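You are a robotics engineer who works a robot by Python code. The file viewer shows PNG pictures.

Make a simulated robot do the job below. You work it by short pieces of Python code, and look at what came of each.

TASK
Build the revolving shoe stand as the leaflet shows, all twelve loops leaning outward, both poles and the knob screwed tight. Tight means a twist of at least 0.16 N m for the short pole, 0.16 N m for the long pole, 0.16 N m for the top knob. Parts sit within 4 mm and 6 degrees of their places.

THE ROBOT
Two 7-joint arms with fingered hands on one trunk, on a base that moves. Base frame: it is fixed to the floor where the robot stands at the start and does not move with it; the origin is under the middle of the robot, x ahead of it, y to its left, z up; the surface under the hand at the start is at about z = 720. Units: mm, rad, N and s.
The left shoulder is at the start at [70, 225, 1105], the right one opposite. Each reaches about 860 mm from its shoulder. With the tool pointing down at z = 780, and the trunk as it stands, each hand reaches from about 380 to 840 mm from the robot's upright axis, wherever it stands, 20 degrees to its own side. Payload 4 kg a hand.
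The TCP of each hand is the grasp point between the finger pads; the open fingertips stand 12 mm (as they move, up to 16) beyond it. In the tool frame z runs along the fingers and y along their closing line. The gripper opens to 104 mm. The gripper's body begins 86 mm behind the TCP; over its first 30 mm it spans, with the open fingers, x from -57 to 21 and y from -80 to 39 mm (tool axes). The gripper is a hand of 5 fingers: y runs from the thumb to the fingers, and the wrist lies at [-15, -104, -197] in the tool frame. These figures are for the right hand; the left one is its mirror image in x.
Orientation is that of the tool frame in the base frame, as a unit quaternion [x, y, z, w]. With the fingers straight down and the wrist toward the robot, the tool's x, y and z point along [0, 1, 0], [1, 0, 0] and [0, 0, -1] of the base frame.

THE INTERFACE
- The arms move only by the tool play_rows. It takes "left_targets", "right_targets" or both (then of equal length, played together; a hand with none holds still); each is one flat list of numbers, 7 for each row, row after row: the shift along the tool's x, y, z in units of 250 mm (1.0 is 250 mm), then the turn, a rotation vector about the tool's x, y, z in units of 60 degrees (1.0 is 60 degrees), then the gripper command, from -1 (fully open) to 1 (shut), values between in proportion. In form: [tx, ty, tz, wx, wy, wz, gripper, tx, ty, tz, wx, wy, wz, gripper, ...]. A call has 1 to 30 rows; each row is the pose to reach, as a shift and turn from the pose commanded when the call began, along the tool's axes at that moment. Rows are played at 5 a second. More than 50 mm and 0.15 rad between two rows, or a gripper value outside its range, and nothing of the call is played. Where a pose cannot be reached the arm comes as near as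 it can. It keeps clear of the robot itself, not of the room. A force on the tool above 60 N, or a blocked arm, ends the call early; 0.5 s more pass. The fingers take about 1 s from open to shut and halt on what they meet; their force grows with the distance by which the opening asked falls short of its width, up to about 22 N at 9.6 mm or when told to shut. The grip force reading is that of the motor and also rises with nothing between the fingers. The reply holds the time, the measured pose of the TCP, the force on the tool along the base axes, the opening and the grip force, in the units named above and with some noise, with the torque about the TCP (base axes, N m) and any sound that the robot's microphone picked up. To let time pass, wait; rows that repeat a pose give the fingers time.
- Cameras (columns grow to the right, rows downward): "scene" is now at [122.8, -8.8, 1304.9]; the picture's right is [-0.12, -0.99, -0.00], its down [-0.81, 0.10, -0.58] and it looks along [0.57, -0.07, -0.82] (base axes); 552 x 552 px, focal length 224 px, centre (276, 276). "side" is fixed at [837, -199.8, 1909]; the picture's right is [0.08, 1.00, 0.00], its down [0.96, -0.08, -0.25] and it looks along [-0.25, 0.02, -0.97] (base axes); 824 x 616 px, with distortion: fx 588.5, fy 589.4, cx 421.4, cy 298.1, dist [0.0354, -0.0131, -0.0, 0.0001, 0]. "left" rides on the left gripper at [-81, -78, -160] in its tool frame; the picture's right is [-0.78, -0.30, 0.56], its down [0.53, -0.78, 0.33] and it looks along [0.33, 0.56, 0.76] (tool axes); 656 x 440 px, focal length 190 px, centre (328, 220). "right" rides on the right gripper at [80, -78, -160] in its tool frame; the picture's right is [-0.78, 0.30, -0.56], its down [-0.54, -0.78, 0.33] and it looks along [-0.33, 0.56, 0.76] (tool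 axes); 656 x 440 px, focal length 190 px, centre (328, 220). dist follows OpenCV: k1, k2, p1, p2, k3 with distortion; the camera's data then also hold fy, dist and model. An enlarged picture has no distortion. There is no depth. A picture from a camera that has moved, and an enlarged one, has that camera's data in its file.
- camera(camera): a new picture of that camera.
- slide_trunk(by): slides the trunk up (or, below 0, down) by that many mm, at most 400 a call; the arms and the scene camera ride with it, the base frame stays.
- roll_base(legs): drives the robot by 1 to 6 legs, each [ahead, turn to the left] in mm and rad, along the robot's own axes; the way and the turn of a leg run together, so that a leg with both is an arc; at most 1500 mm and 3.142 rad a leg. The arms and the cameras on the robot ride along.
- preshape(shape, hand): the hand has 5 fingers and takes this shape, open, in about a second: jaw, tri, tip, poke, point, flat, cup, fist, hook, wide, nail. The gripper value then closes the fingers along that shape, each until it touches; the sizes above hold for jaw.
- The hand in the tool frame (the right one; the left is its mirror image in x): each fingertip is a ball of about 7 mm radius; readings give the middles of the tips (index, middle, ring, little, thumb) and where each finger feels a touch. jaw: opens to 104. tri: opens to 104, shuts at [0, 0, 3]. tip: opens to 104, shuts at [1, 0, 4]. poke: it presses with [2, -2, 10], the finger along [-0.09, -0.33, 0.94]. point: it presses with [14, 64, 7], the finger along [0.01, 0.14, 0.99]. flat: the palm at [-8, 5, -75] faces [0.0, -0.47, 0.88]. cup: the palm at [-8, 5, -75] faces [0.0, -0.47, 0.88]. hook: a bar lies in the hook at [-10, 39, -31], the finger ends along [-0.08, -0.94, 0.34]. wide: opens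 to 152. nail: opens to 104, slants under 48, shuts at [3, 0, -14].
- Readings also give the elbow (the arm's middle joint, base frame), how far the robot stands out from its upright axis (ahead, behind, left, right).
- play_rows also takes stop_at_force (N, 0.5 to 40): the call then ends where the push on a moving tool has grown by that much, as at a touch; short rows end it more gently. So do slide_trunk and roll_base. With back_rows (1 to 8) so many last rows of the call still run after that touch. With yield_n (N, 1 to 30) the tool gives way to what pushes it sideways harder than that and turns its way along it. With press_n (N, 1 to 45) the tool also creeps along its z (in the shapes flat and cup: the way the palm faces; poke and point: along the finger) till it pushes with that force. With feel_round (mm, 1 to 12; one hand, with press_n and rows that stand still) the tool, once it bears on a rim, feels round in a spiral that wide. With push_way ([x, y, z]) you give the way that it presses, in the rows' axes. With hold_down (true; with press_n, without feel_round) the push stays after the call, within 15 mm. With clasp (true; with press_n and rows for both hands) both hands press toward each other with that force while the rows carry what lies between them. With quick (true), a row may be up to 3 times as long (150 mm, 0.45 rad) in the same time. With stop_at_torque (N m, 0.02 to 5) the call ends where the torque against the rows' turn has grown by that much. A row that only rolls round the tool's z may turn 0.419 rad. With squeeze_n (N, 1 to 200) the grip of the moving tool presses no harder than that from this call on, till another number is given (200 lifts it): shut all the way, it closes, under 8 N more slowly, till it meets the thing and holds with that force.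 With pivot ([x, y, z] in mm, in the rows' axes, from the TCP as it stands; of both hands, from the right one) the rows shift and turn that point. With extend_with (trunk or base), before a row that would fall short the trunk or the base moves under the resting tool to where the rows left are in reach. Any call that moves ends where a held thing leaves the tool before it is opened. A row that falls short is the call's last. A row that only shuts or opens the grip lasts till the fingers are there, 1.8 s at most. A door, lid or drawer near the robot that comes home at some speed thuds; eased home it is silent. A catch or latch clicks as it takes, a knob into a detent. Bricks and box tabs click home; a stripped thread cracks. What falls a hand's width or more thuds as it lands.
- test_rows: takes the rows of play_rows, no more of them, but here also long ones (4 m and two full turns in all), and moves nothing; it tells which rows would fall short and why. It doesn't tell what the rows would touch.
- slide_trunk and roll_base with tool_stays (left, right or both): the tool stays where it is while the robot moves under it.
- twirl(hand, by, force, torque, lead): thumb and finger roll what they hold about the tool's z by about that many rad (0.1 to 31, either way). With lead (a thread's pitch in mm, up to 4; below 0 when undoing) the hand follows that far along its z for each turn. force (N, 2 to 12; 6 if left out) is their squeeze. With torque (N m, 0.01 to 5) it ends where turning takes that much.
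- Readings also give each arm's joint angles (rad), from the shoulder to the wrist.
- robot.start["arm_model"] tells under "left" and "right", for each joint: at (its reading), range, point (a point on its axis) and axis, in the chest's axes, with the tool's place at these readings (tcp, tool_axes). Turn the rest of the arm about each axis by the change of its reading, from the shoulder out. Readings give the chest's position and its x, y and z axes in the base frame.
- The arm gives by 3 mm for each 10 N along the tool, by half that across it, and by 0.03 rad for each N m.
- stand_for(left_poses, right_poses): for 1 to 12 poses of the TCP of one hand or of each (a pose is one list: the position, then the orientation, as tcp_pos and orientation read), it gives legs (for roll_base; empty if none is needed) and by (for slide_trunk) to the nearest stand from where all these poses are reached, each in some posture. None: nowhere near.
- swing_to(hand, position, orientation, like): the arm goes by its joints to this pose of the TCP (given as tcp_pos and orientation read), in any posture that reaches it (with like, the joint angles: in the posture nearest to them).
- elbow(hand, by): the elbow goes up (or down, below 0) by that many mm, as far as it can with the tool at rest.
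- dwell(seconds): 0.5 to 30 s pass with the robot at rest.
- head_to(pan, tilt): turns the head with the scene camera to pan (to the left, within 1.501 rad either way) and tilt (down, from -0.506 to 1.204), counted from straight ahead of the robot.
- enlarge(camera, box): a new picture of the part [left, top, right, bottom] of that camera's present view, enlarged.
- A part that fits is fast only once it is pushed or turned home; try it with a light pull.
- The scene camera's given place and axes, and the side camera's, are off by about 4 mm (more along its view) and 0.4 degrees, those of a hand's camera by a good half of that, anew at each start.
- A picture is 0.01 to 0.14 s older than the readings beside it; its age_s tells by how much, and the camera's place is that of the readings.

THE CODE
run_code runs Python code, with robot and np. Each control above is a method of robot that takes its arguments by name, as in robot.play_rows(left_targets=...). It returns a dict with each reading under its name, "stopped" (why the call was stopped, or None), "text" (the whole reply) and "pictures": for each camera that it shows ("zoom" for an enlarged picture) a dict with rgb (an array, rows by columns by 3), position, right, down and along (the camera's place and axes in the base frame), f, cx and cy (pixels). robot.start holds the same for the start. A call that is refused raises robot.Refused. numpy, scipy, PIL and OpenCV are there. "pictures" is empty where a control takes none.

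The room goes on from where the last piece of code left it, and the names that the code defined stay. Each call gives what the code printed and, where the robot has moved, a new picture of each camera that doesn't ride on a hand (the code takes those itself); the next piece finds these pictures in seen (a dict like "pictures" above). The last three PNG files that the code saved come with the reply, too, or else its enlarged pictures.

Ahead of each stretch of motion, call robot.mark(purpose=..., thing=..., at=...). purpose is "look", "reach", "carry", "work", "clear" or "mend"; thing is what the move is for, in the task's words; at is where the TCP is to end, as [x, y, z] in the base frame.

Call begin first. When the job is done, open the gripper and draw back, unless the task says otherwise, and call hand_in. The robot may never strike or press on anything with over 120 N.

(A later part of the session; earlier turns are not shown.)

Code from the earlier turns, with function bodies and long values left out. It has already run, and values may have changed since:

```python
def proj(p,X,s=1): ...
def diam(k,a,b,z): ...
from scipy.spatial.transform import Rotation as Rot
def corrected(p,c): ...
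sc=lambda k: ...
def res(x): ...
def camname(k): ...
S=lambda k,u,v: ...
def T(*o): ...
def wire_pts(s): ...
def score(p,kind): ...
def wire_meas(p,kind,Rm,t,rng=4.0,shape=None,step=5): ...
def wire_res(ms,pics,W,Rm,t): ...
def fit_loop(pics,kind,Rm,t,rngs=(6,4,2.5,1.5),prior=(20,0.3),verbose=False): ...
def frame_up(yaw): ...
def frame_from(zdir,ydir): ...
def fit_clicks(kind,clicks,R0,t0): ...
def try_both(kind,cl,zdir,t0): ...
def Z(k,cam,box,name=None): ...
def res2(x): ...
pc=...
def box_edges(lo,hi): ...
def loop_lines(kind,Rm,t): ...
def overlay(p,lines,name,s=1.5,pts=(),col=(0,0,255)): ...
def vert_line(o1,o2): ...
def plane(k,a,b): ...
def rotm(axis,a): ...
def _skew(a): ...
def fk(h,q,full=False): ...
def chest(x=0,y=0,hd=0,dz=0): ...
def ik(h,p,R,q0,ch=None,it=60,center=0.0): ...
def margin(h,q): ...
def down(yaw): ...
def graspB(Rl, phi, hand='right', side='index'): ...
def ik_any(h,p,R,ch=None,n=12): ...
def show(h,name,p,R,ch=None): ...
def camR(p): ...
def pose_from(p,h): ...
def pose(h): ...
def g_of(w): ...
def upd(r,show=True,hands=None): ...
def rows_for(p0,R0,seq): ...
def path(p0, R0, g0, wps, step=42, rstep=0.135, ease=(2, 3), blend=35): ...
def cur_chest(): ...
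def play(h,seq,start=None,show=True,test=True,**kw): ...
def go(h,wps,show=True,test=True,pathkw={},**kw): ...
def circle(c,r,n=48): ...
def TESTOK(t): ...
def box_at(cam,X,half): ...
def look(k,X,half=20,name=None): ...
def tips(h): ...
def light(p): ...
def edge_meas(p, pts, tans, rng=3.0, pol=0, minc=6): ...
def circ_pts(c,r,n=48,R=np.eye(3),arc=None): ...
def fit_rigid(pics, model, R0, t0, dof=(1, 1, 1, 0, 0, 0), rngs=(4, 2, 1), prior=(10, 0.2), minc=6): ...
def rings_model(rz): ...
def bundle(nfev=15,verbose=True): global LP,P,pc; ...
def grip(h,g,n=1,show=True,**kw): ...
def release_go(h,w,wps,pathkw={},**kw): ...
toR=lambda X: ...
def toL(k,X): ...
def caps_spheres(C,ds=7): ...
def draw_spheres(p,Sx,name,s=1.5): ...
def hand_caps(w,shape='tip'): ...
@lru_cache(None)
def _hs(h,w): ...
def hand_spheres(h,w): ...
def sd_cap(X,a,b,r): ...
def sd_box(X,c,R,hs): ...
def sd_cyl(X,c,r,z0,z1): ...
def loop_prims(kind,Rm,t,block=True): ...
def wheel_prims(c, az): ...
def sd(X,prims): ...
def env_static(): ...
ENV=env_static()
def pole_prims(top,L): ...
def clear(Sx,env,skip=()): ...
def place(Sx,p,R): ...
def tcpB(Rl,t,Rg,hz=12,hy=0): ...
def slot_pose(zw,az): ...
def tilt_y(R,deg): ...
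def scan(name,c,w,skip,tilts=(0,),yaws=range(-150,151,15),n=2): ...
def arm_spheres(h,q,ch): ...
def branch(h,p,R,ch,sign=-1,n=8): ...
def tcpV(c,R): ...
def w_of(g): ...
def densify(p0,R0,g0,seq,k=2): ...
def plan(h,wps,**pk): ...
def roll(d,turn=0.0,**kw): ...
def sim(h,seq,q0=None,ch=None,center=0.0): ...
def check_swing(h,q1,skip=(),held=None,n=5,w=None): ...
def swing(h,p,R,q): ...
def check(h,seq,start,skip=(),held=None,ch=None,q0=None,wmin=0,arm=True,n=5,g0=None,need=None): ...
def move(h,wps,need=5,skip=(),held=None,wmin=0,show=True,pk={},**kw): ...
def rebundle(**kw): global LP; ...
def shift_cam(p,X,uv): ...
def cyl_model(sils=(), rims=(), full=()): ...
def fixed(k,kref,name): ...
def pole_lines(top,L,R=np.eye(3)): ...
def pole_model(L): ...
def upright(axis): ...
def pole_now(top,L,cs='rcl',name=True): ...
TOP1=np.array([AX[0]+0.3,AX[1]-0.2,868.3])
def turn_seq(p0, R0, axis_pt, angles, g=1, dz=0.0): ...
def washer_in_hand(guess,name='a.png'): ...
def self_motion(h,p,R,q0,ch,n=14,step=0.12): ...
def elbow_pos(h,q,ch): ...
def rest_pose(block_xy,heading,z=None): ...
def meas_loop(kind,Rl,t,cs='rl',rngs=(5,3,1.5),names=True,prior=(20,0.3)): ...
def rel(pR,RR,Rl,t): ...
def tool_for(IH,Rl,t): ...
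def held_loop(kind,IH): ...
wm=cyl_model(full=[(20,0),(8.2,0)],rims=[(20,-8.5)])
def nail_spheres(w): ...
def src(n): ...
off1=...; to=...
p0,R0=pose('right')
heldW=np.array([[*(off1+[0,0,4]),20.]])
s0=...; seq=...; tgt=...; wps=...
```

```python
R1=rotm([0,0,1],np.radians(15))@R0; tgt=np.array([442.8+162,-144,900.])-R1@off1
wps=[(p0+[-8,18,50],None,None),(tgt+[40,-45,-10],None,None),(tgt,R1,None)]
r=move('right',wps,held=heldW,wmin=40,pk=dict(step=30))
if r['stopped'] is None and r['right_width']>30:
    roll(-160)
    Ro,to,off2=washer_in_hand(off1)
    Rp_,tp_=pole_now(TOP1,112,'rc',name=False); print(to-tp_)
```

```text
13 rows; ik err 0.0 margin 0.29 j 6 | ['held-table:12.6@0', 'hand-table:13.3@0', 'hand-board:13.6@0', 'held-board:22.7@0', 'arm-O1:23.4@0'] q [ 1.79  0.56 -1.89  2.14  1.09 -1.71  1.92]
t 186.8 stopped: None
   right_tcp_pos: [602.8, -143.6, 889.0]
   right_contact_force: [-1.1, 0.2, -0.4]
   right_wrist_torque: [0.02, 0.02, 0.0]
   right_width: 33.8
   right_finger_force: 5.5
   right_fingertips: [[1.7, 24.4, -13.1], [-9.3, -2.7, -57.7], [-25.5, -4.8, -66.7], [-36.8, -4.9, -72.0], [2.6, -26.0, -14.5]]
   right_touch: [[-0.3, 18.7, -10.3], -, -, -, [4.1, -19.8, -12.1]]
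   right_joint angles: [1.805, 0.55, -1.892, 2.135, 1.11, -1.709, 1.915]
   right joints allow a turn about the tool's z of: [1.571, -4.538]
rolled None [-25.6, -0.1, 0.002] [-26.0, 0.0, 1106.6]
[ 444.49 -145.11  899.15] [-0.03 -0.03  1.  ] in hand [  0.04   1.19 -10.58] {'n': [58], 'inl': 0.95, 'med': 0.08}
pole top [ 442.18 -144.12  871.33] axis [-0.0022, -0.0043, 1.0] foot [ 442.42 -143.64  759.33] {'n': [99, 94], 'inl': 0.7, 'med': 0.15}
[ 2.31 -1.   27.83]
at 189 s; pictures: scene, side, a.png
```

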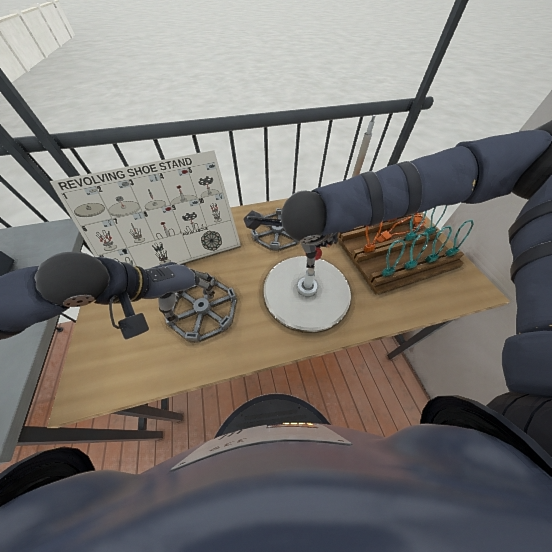

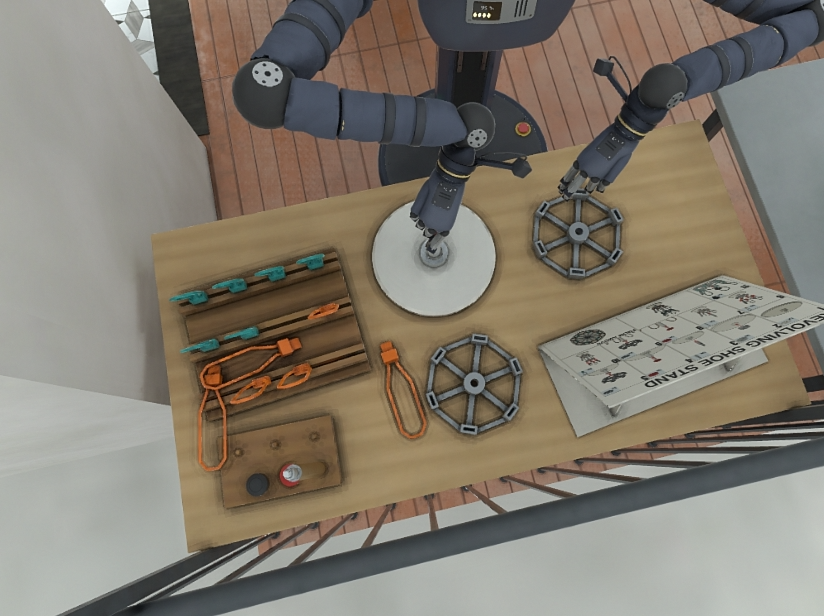

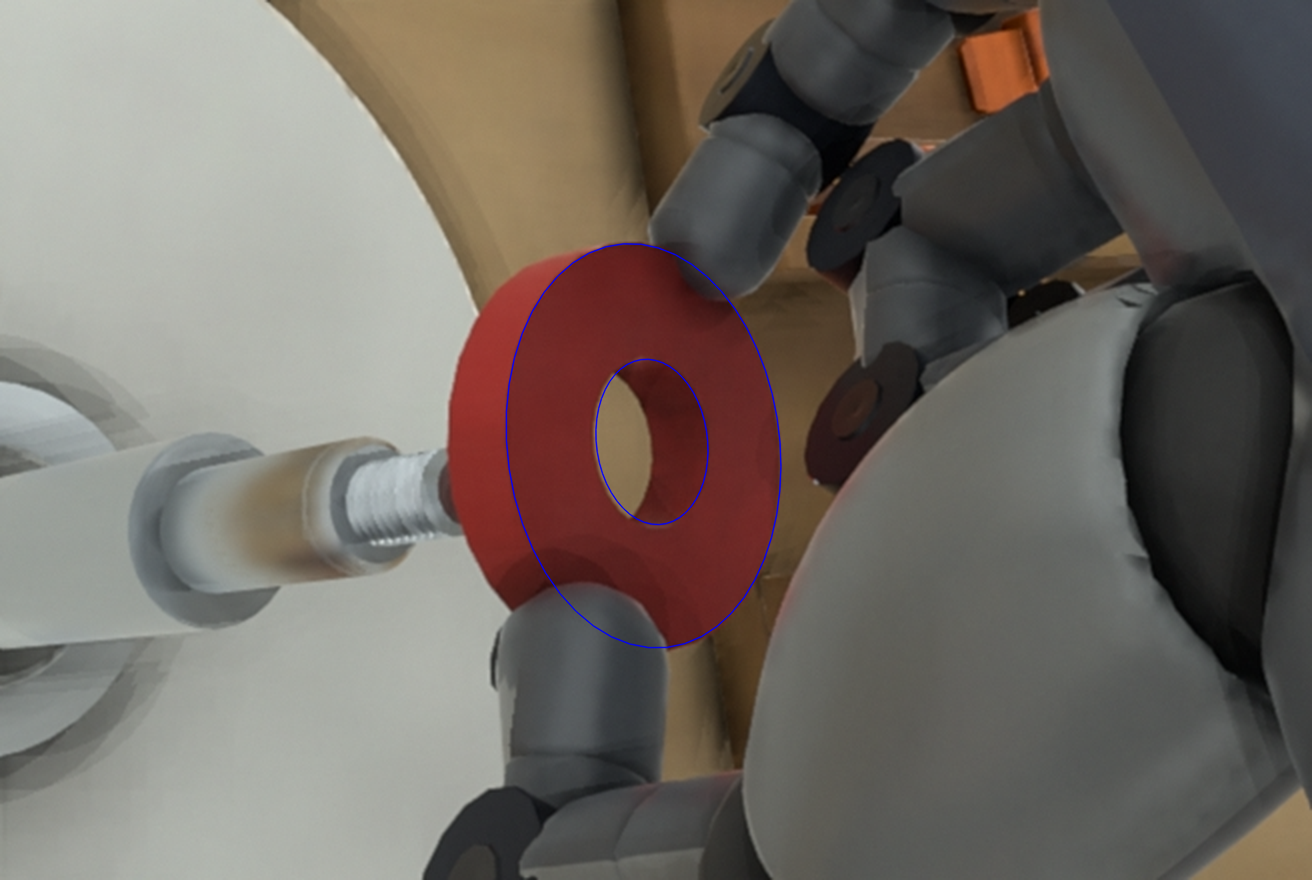

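```python
p0,R0=pose('right'); d=np.array([442.4,-144.1,0])-to; d[2]=0
dz=868.3-3-to[2]
print(d,dz)
seq=[(p0+d*min(1,2*f)+[0,0,dz*f],R0,1) for f in(0.2,0.5,0.75,0.9,1.0)]
r=play('right',seq,(p0,R0),stop_at_force=2)
Ro,to,off2=washer_in_hand(off2)
Rp_,tp_=pole_now(TOP1,112,'r',name=False); print(to-tp_)
look('l_p',[to],30,'b.png'); look('s_p',[to],30,'c.png')
```

```text
[-2.09  1.01  0.  ] -33.85203790309663
t 190.3 stopped: None
   right_tcp_pos: [441.1, -144.1, 854.8]
   right_contact_force: [-0.4, 0.2, -0.4]
   right_wrist_torque: [0.01, 0.02, -0.03]
   right_width: 33.8
   right_finger_force: 5.8
   right_fingertips: [[1.7, 24.4, -13.1], [-9.3, -2.7, -57.7], [-25.5, -4.8, -66.7], [-36.8, -4.9, -72.0], [2.6, -26.0, -14.5]]
   right_touch: [[0.1, 19.7, -9.2], -, -, -, [3.5, -20.6, -11.7]]
   right_joint angles: [1.733, 0.534, -1.934, 2.128, 1.026, -1.689, 1.96]
   right joints allow a turn about the tool's z of: [1.222, -4.538]
[ 444.11 -143.04  864.6 ] [-0.03 -0.04  1.  ] in hand [  0.09   1.11 -10.64] {'n': [62], 'inl': 0.89, 'med': 0.1}
pole top [ 442.49 -142.6   871.52] axis [-0.0033, 0.0133, 0.9999] foot [ 442.86 -144.09  759.53] {'n': [115], 'inl': 0.9, 'med': 0.09}
[ 1.62 -0.44 -6.93]
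at 190 s; pictures: scene, side, a.png, b.png, c.png
```

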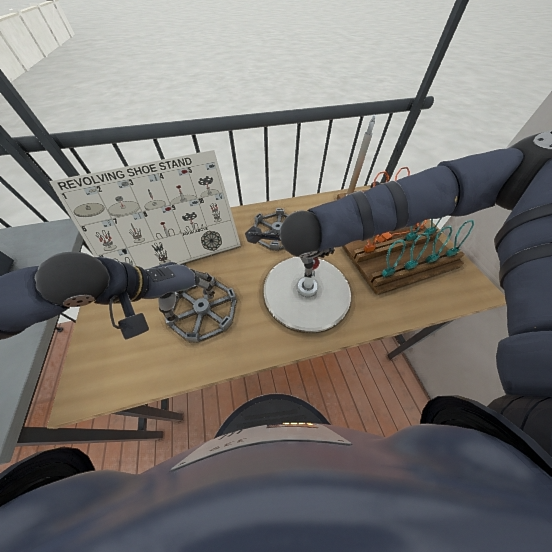

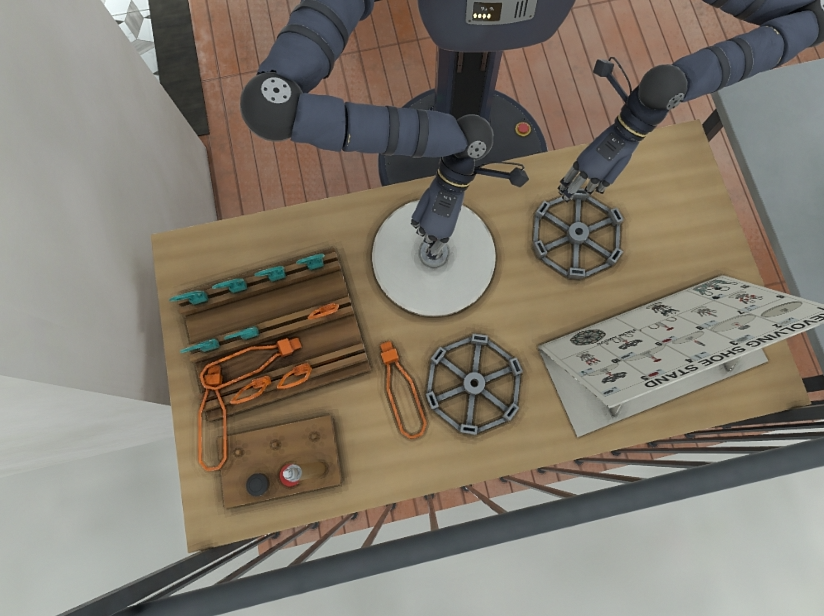

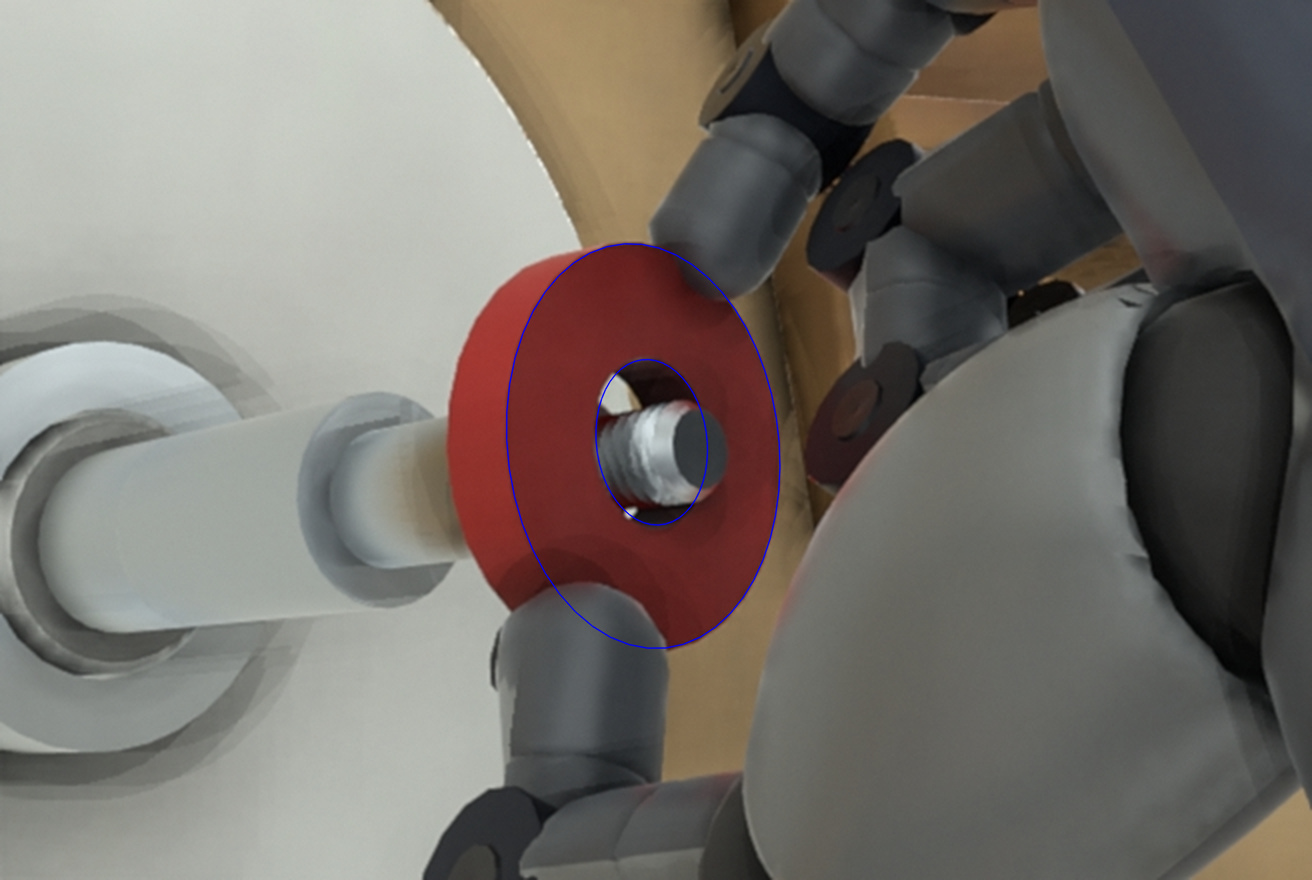

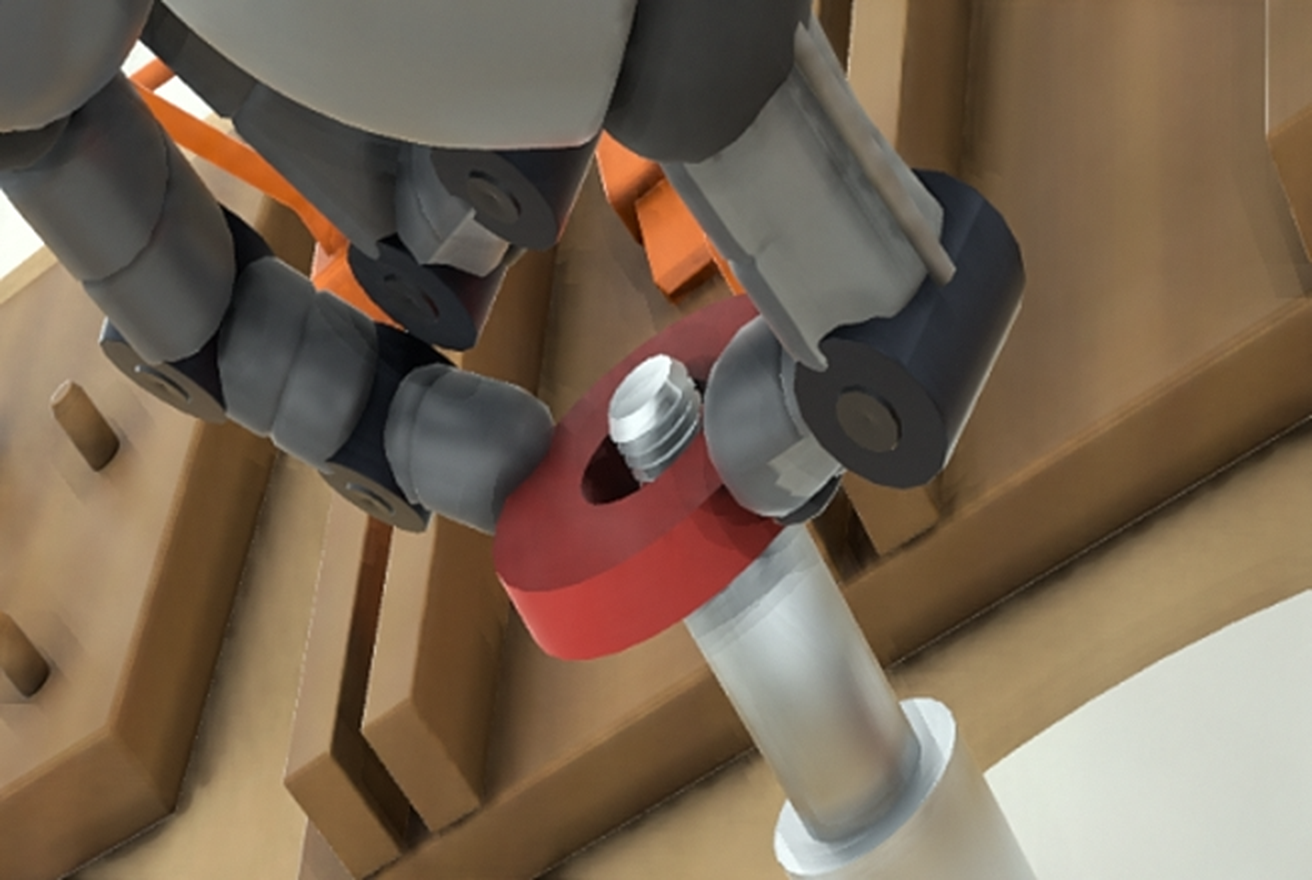

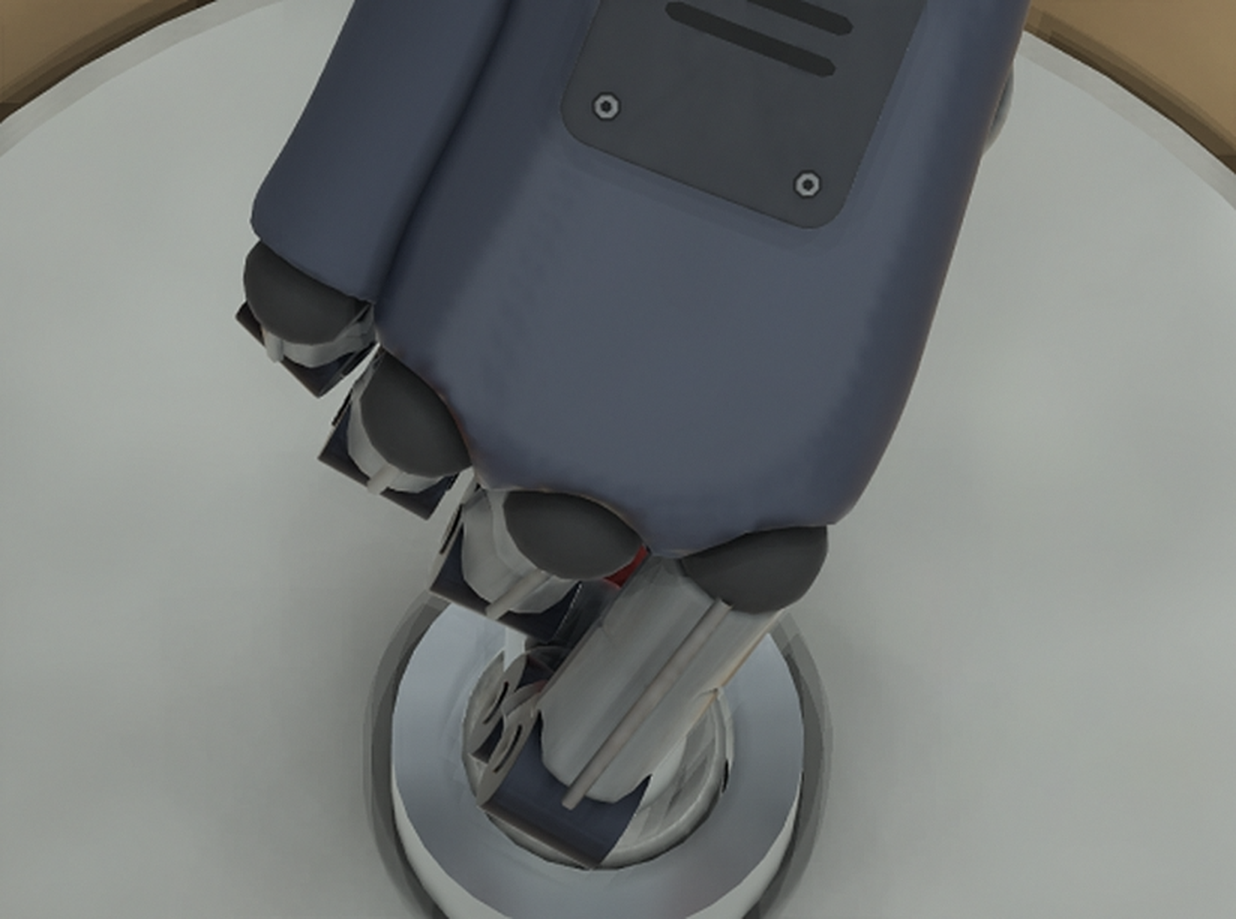

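```python
p0,R0=pose('right'); d=np.array([-1.5,0.3,0])
seq=[(p0+d,R0,1)]+[(p0+d+[0,0,-z],R0,1) for z in(2,5,8,10)]
r=play('right',seq,(p0,R0),stop_at_force=2)
Ro,to,off2=washer_in_hand(off2)
Rp_,tp_=pole_now(TOP1,112,'r',name=False); print(to-tp_)
look('l_p',[to],30,'b.png');
```

```text
t 191.8 stopped: stopped in row 5 (right hand): the force on the tool changed by as much as was asked; the commanded pose now lies on the row's line, as far along as the tool got
   right_tcp_pos: [439.8, -143.7, 848.1]
   right_contact_force: [0.1, -0.8, 0.3]
   right_wrist_torque: [-0.01, -0.02, -0.01]
   right_width: 33.8
   right_finger_force: 6.2
   right_fingertips: [[2.2, 23.6, -13.8], [-9.3, -2.7, -57.7], [-25.5, -4.8, -66.7], [-36.8, -4.9, -72.0], [2.6, -26.0, -14.5]]
   right_touch: [[0.2, 19.6, -10.9], -, -, -, [3.5, -20.2, -12.1]]
   right_joint angles: [1.721, 0.531, -1.939, 2.128, 1.014, -1.689, 1.969]
   right joints allow a turn about the tool's z of: [1.222, -4.538]
   stopped in row 5 (right hand): the force on the tool changed by as much as was asked; the commanded pose now lies on the row's line, as far along as the tool got
[ 442.74 -142.11  860.34] [-0.    0.06  1.  ] in hand [  0.18   0.96 -11.13] {'n': [63], 'inl': 0.81, 'med': 0.1}
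pole top [ 442.67 -142.63  871.85] axis [-0.0034, 0.0142, 0.9999] foot [ 443.05 -144.22  759.86] {'n': [111], 'inl': 0.92, 'med': 0.09}
[  0.07   0.52 -11.51]
at 192 s; pictures: scene, side, a.png, b.png
```

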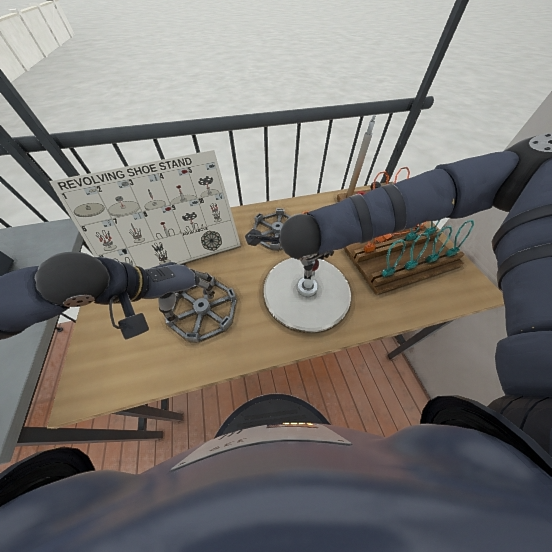

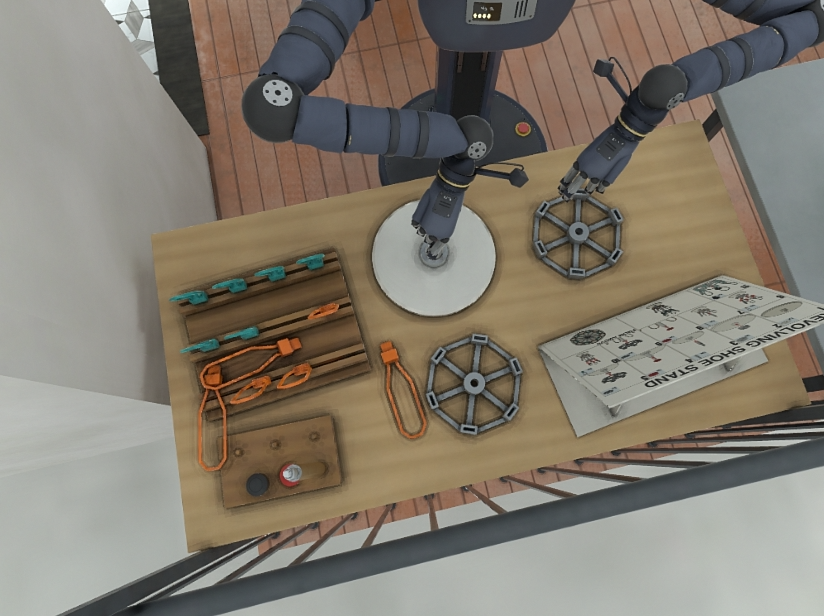

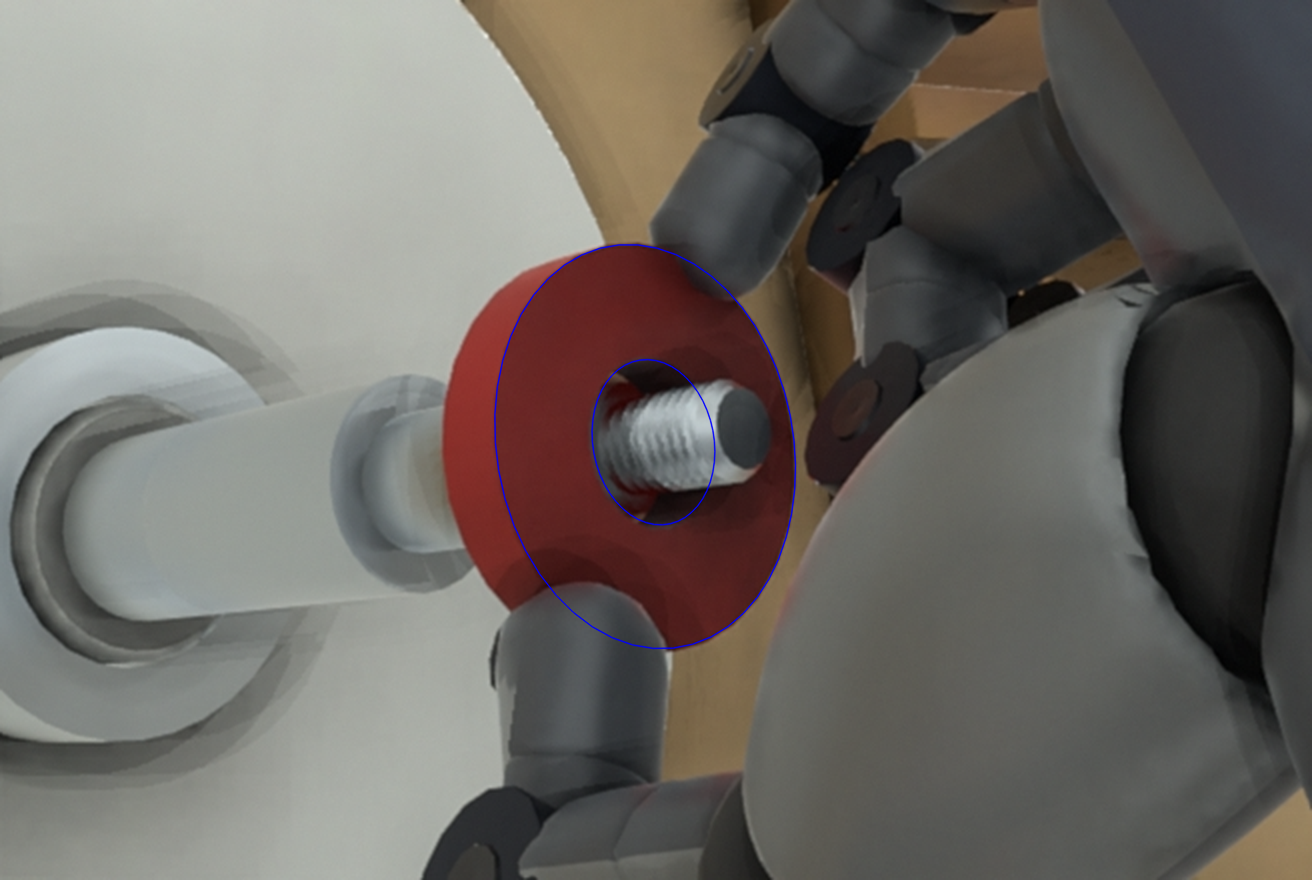

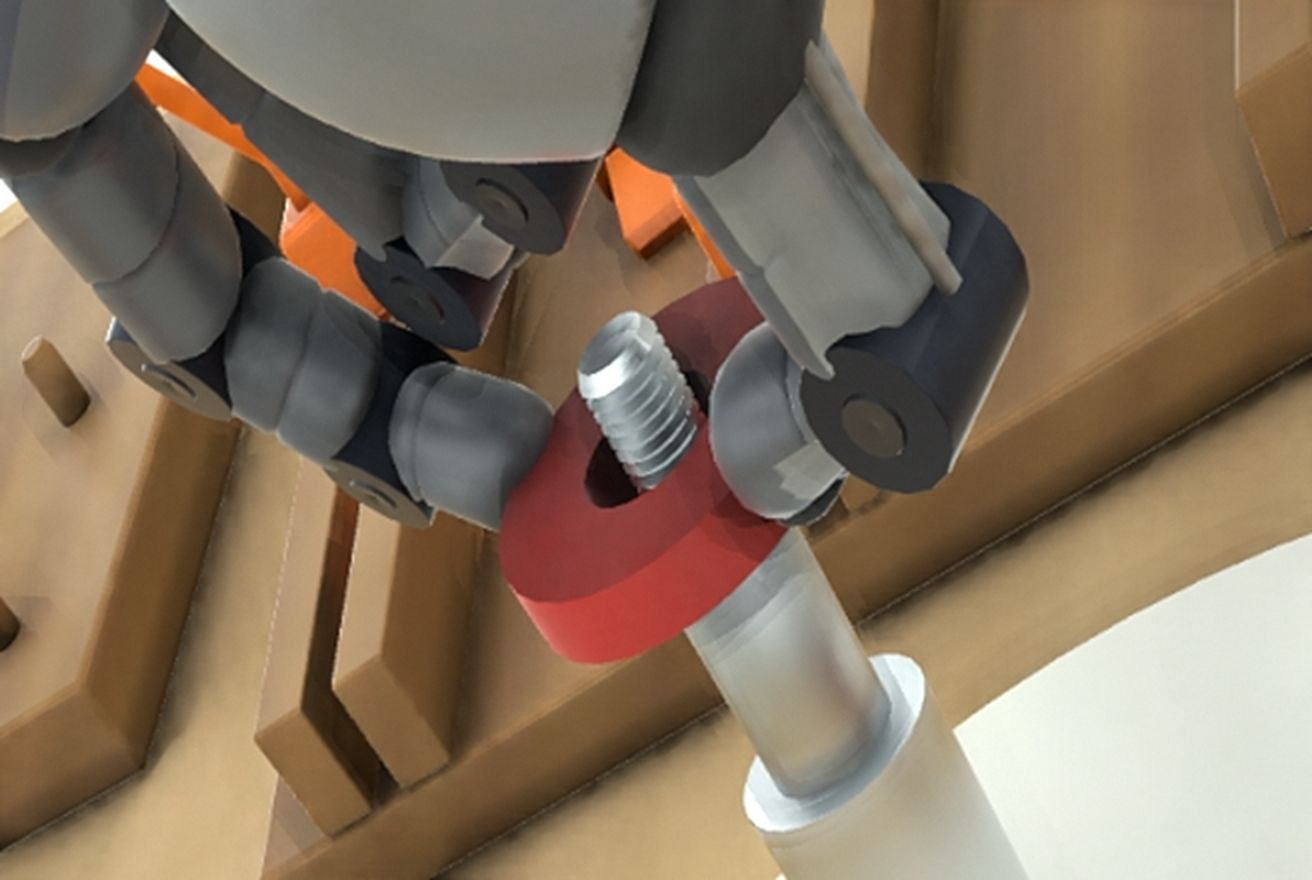

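```python
p0,R0=pose('right'); d=np.array([-0.2,-1.0,0])
seq=[(p0+d,R0,1)]+[(p0+d+[0,0,-z],R0,1) for z in(2,4,6)]
r=play('right',seq,(p0,R0),stop_at_force=3)
Ro,to,off2=washer_in_hand(off2)
Rp_,tp_=pole_now(TOP1,112,'r',name=False); print(to-tp_)
look('l_p',[to],30,'b.png');
```

```text
t 193.1 stopped: stopped in row 4 (right hand): the force on the tool changed by as much as was asked; the commanded pose now lies on the row's line, as far along as the tool got
   right_tcp_pos: [440.0, -144.0, 849.2]
   right_contact_force: [0.0, -0.3, -0.2]
   right_wrist_torque: [0.02, 0.04, 0.01]
   right_width: 32.6
   right_finger_force: 5.6
   right_fingertips: [[3.3, 22.8, -14.2], [-9.3, -3.3, -57.3], [-25.2, -4.8, -63.6], [-36.7, -5.8, -68.8], [1.8, -25.5, -14.9]]
   right_touch: [[0.6, 17.3, -11.4], -, -, -, [6.2, -19.8, -8.0]]
   right_joint angles: [1.719, 0.536, -1.937, 2.131, 1.011, -1.691, 1.967]
   right joints allow a turn about the tool's z of: [1.222, -4.538]
   stopped in row 4 (right hand): the force on the tool changed by as much as was asked; the commanded pose now lies on the row's line, as far along as the tool got
[ 442.13 -141.84  860.19] [-0.13  0.24  0.96] in hand [  1.29  -0.08 -11.55] {'n': [65], 'inl': 0.85, 'med': 0.1}
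pole top [ 442.71 -142.31  871.83] axis [-0.0032, 0.0128, 0.9999] foot [ 443.07 -143.74  759.84] {'n': [110], 'inl': 0.9, 'med': 0.09}
[ -0.58   0.47 -11.64]
at 193 s; pictures: scene, side, a.png, b.png
```

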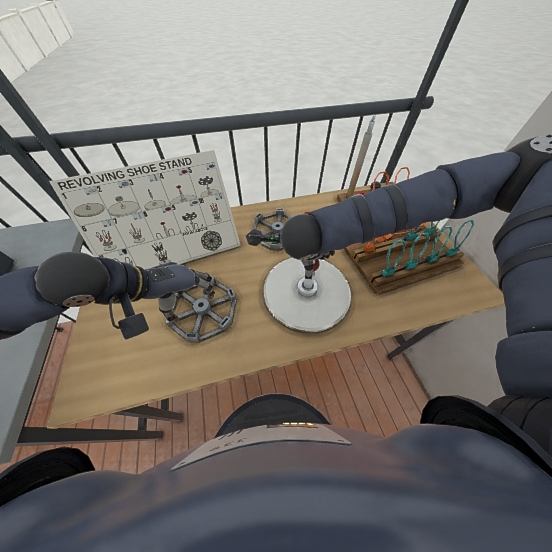

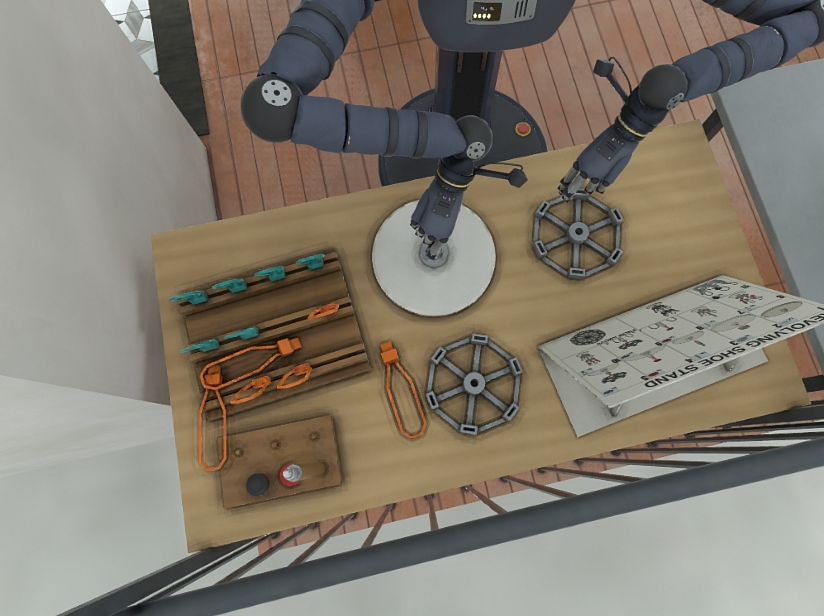

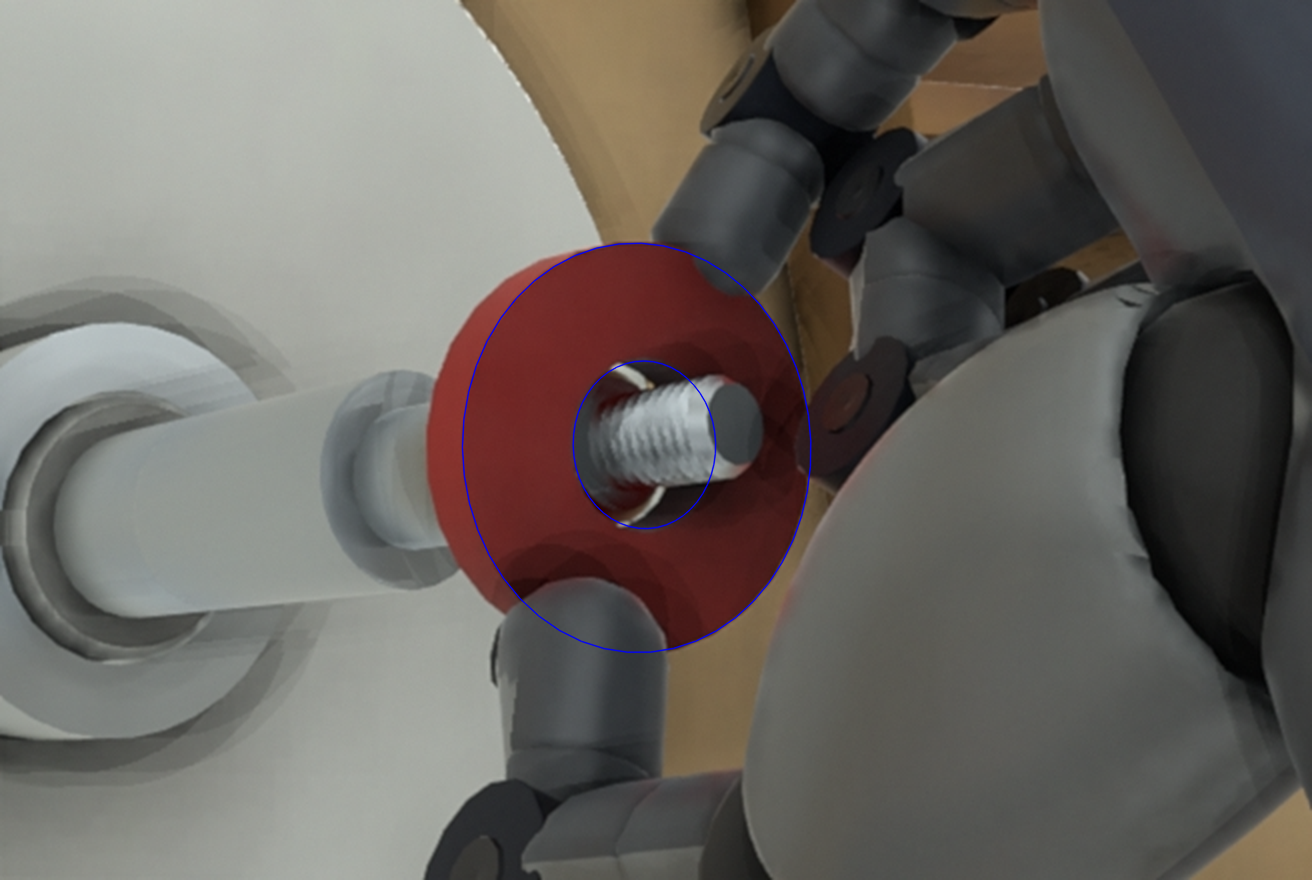

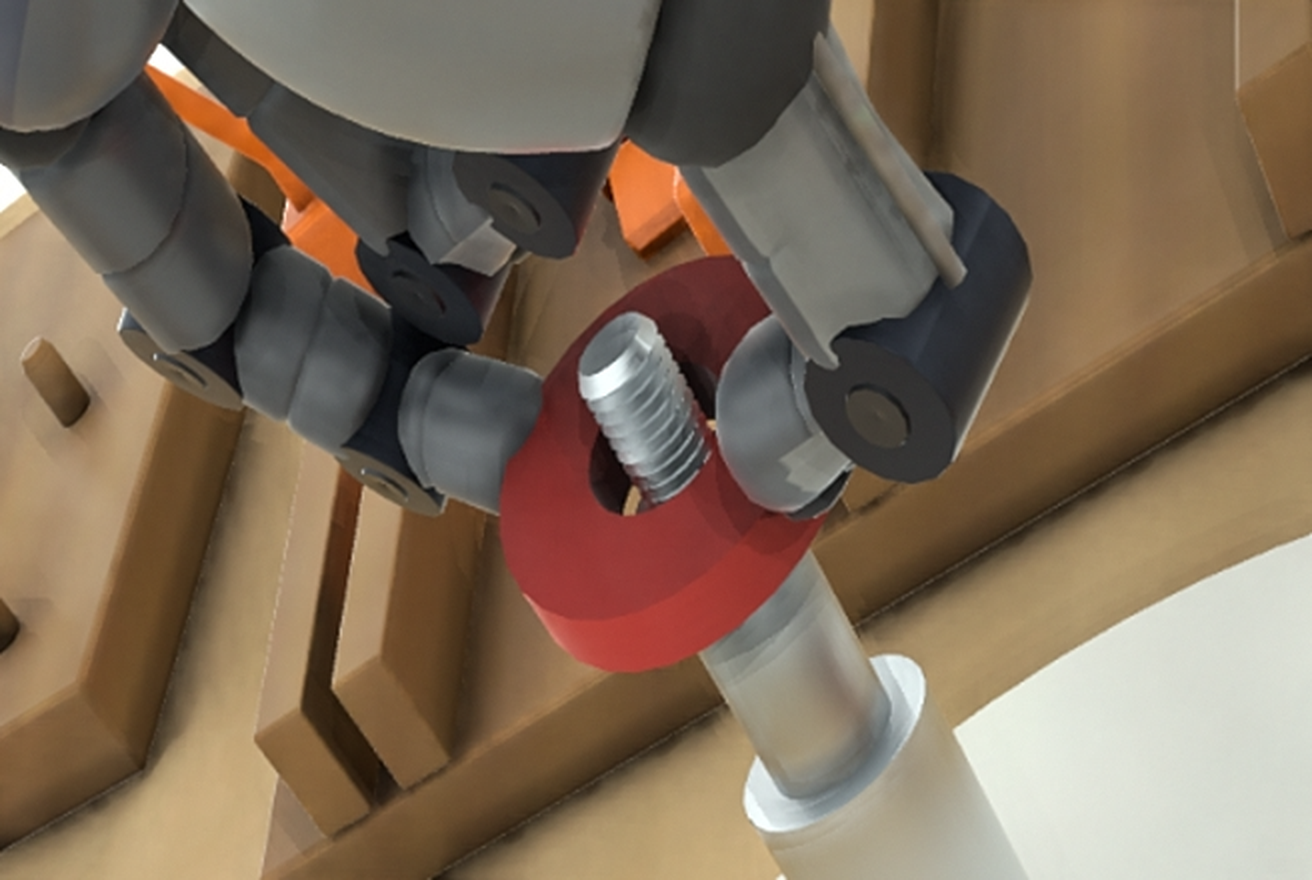

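```python
robot.mark(purpose='clear',thing='red washer',at=[440,-144,900])
r=grip('right',g_of(48),n=2)
look('l_p',[TOP1-[0,0,30]],45,'b.png'); look('r_p',[TOP1-[0,0,30]],45,'a.png');
```

```text
t 194.7 stopped: None
   right_tcp_pos: [439.6, -143.8, 849.1]
   right_contact_force: [-0.5, 0.2, -0.4]
   right_mean force: [0.07, -0.21, -0.11]
   right_wrist_torque: [0.0, 0.02, 0.03]
   right_width: 48.0
   right_finger_force: 0.0
   right_fingertips: [[1.0, 31.0, -14.7], [-9.2, -4.6, -47.2], [-24.8, -7.4, -55.9], [-35.8, -9.4, -62.9], [1.0, -31.5, -14.0]]
   right_joint angles: [1.719, 0.536, -1.937, 2.133, 1.011, -1.691, 1.969]
   right joints allow a turn about the tool's z of: [1.222, -4.538]
at 195 s; pictures: scene, side, b.png, a.png
```

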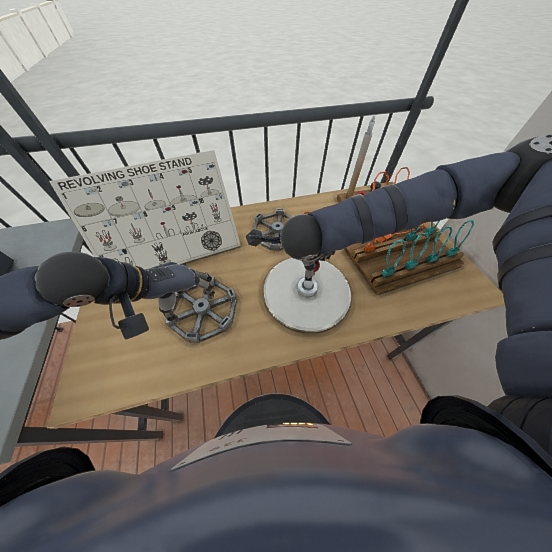

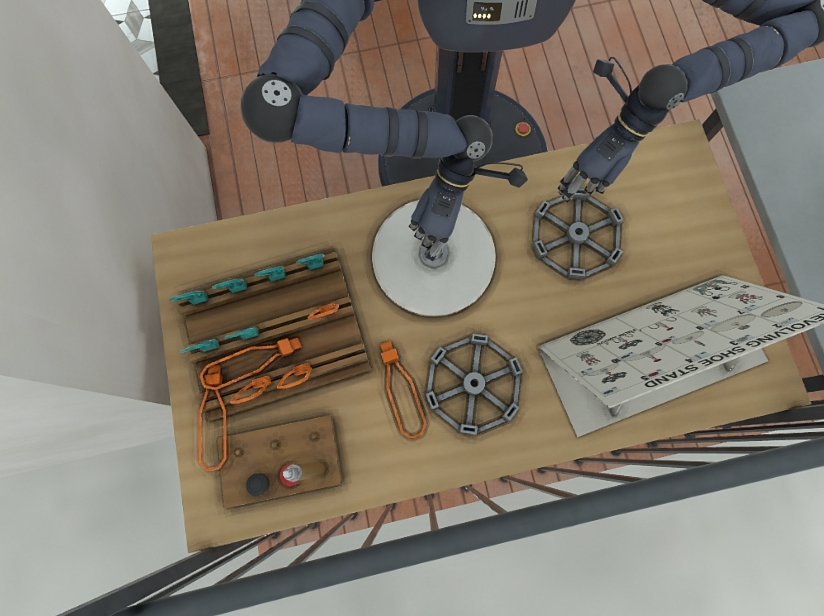

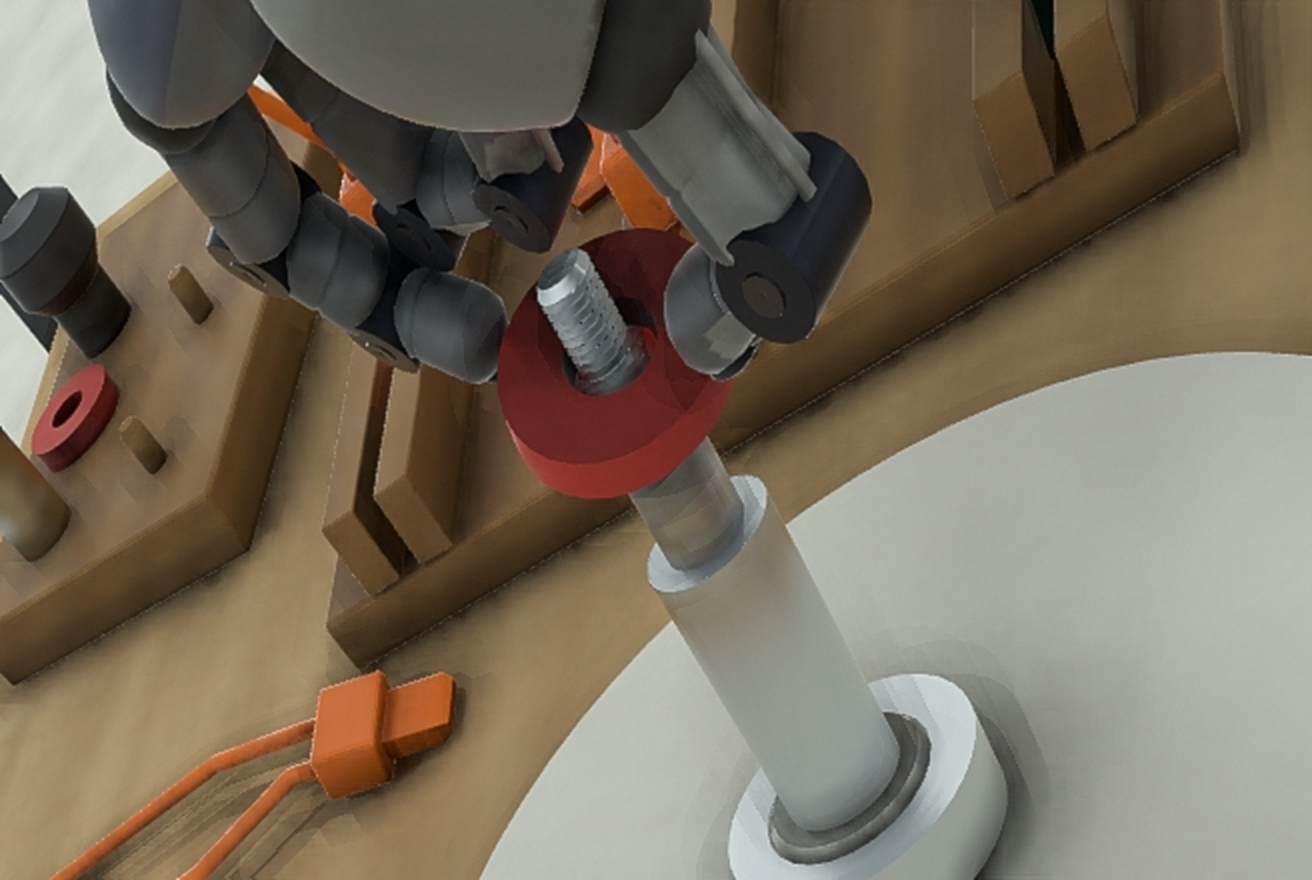

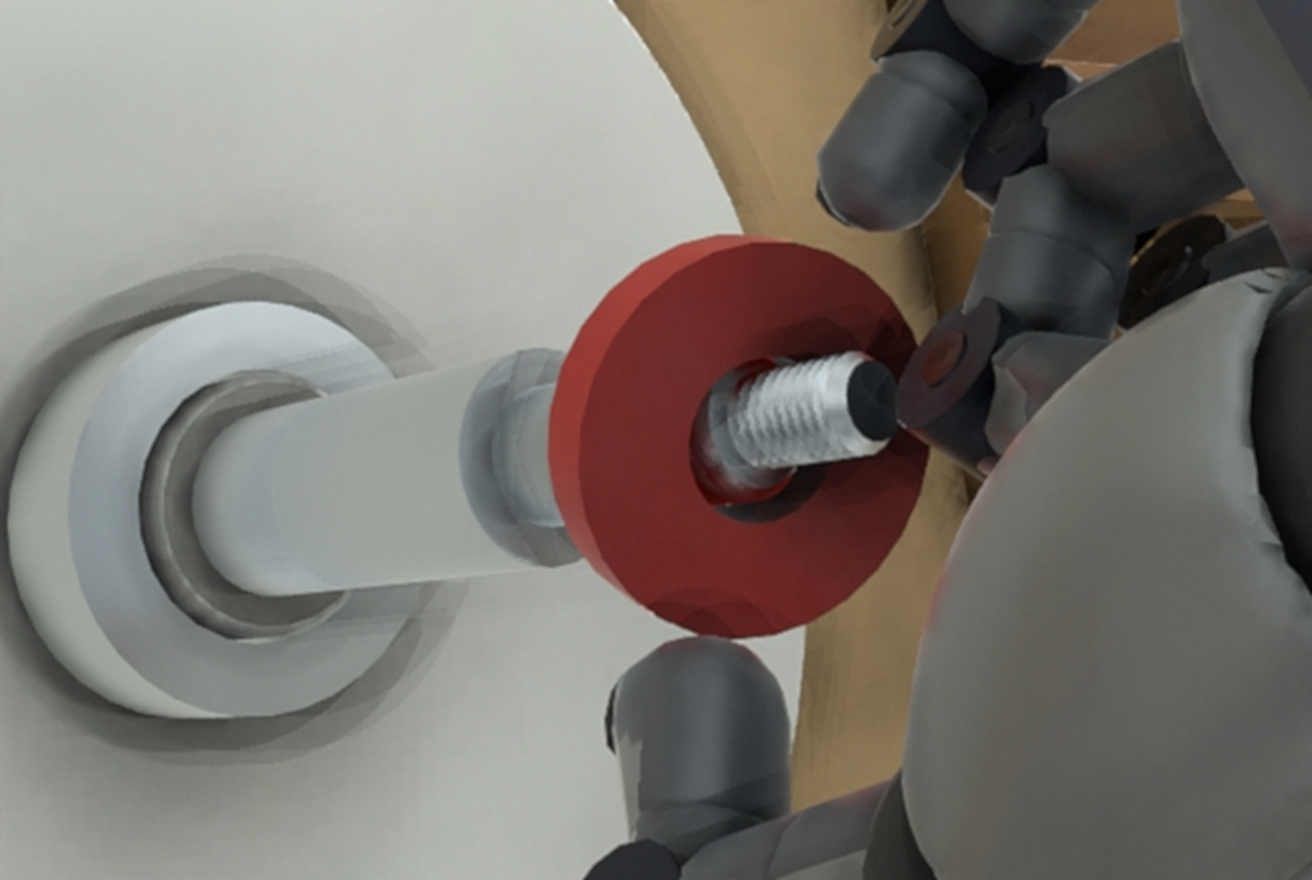

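```python
c=np.array([442.5,-142,858.]); Rg_=Rot.from_rotvec(np.cross([0,0,1],[-0.1,0.4,0.9])).as_matrix()
look('r_p',[c],35); look('l_p',[c],35)
for ks in(['r_p'],['l_p'],['r_p','l_p']):
    Ro,to,info=fit_rigid([pc[k] for k in ks],wm,Rg_,c,dof=(1,1,1,1,1,0),rngs=(6,4,2,1),prior=(10,0.5)); print(ks,to,Ro[:,2],info)
    if len(ks)==1: overlay(pc[ks[0]],[(to+Ro@(a-to),to+Ro@(b-to)) for a,b in circle(to,20)+circle(to,8.2)],'a.png' if ks[0]=='r_p' else 'b.png',2)
pR,RR=pose('right'); print(pR,RR); print(tips('right'))
```

```text
['r_p'] [ 441.21 -140.76  856.23] [-0.13  0.59  0.8 ] {'n': [59], 'inl': 0.75, 'med': 0.18}
['l_p'] [ 442.96 -145.54  854.58] [-0.33  0.24  0.91] {'n': [68], 'inl': 0.85, 'med': 0.13}
['r_p', 'l_p'] [ 441.   -140.36  856.61] [-0.14  0.6   0.79] {'n': [57, 43], 'inl': 0.63, 'med': 0.21}
[ 440.53 -144.88  848.94] [[ 0.38  0.92 -0.08]
 [ 0.9  -0.39 -0.18]
 [-0.19 -0.   -0.98]]
[[ 470.6  -153.47  863.09]
 [ 436.44 -143.06  897.04]
 [ 428.57 -154.53  908.59]
 [ 423.07 -162.46  917.58]
 [ 413.   -129.22  862.56]]
at 195 s; pictures: a.png, b.png
```

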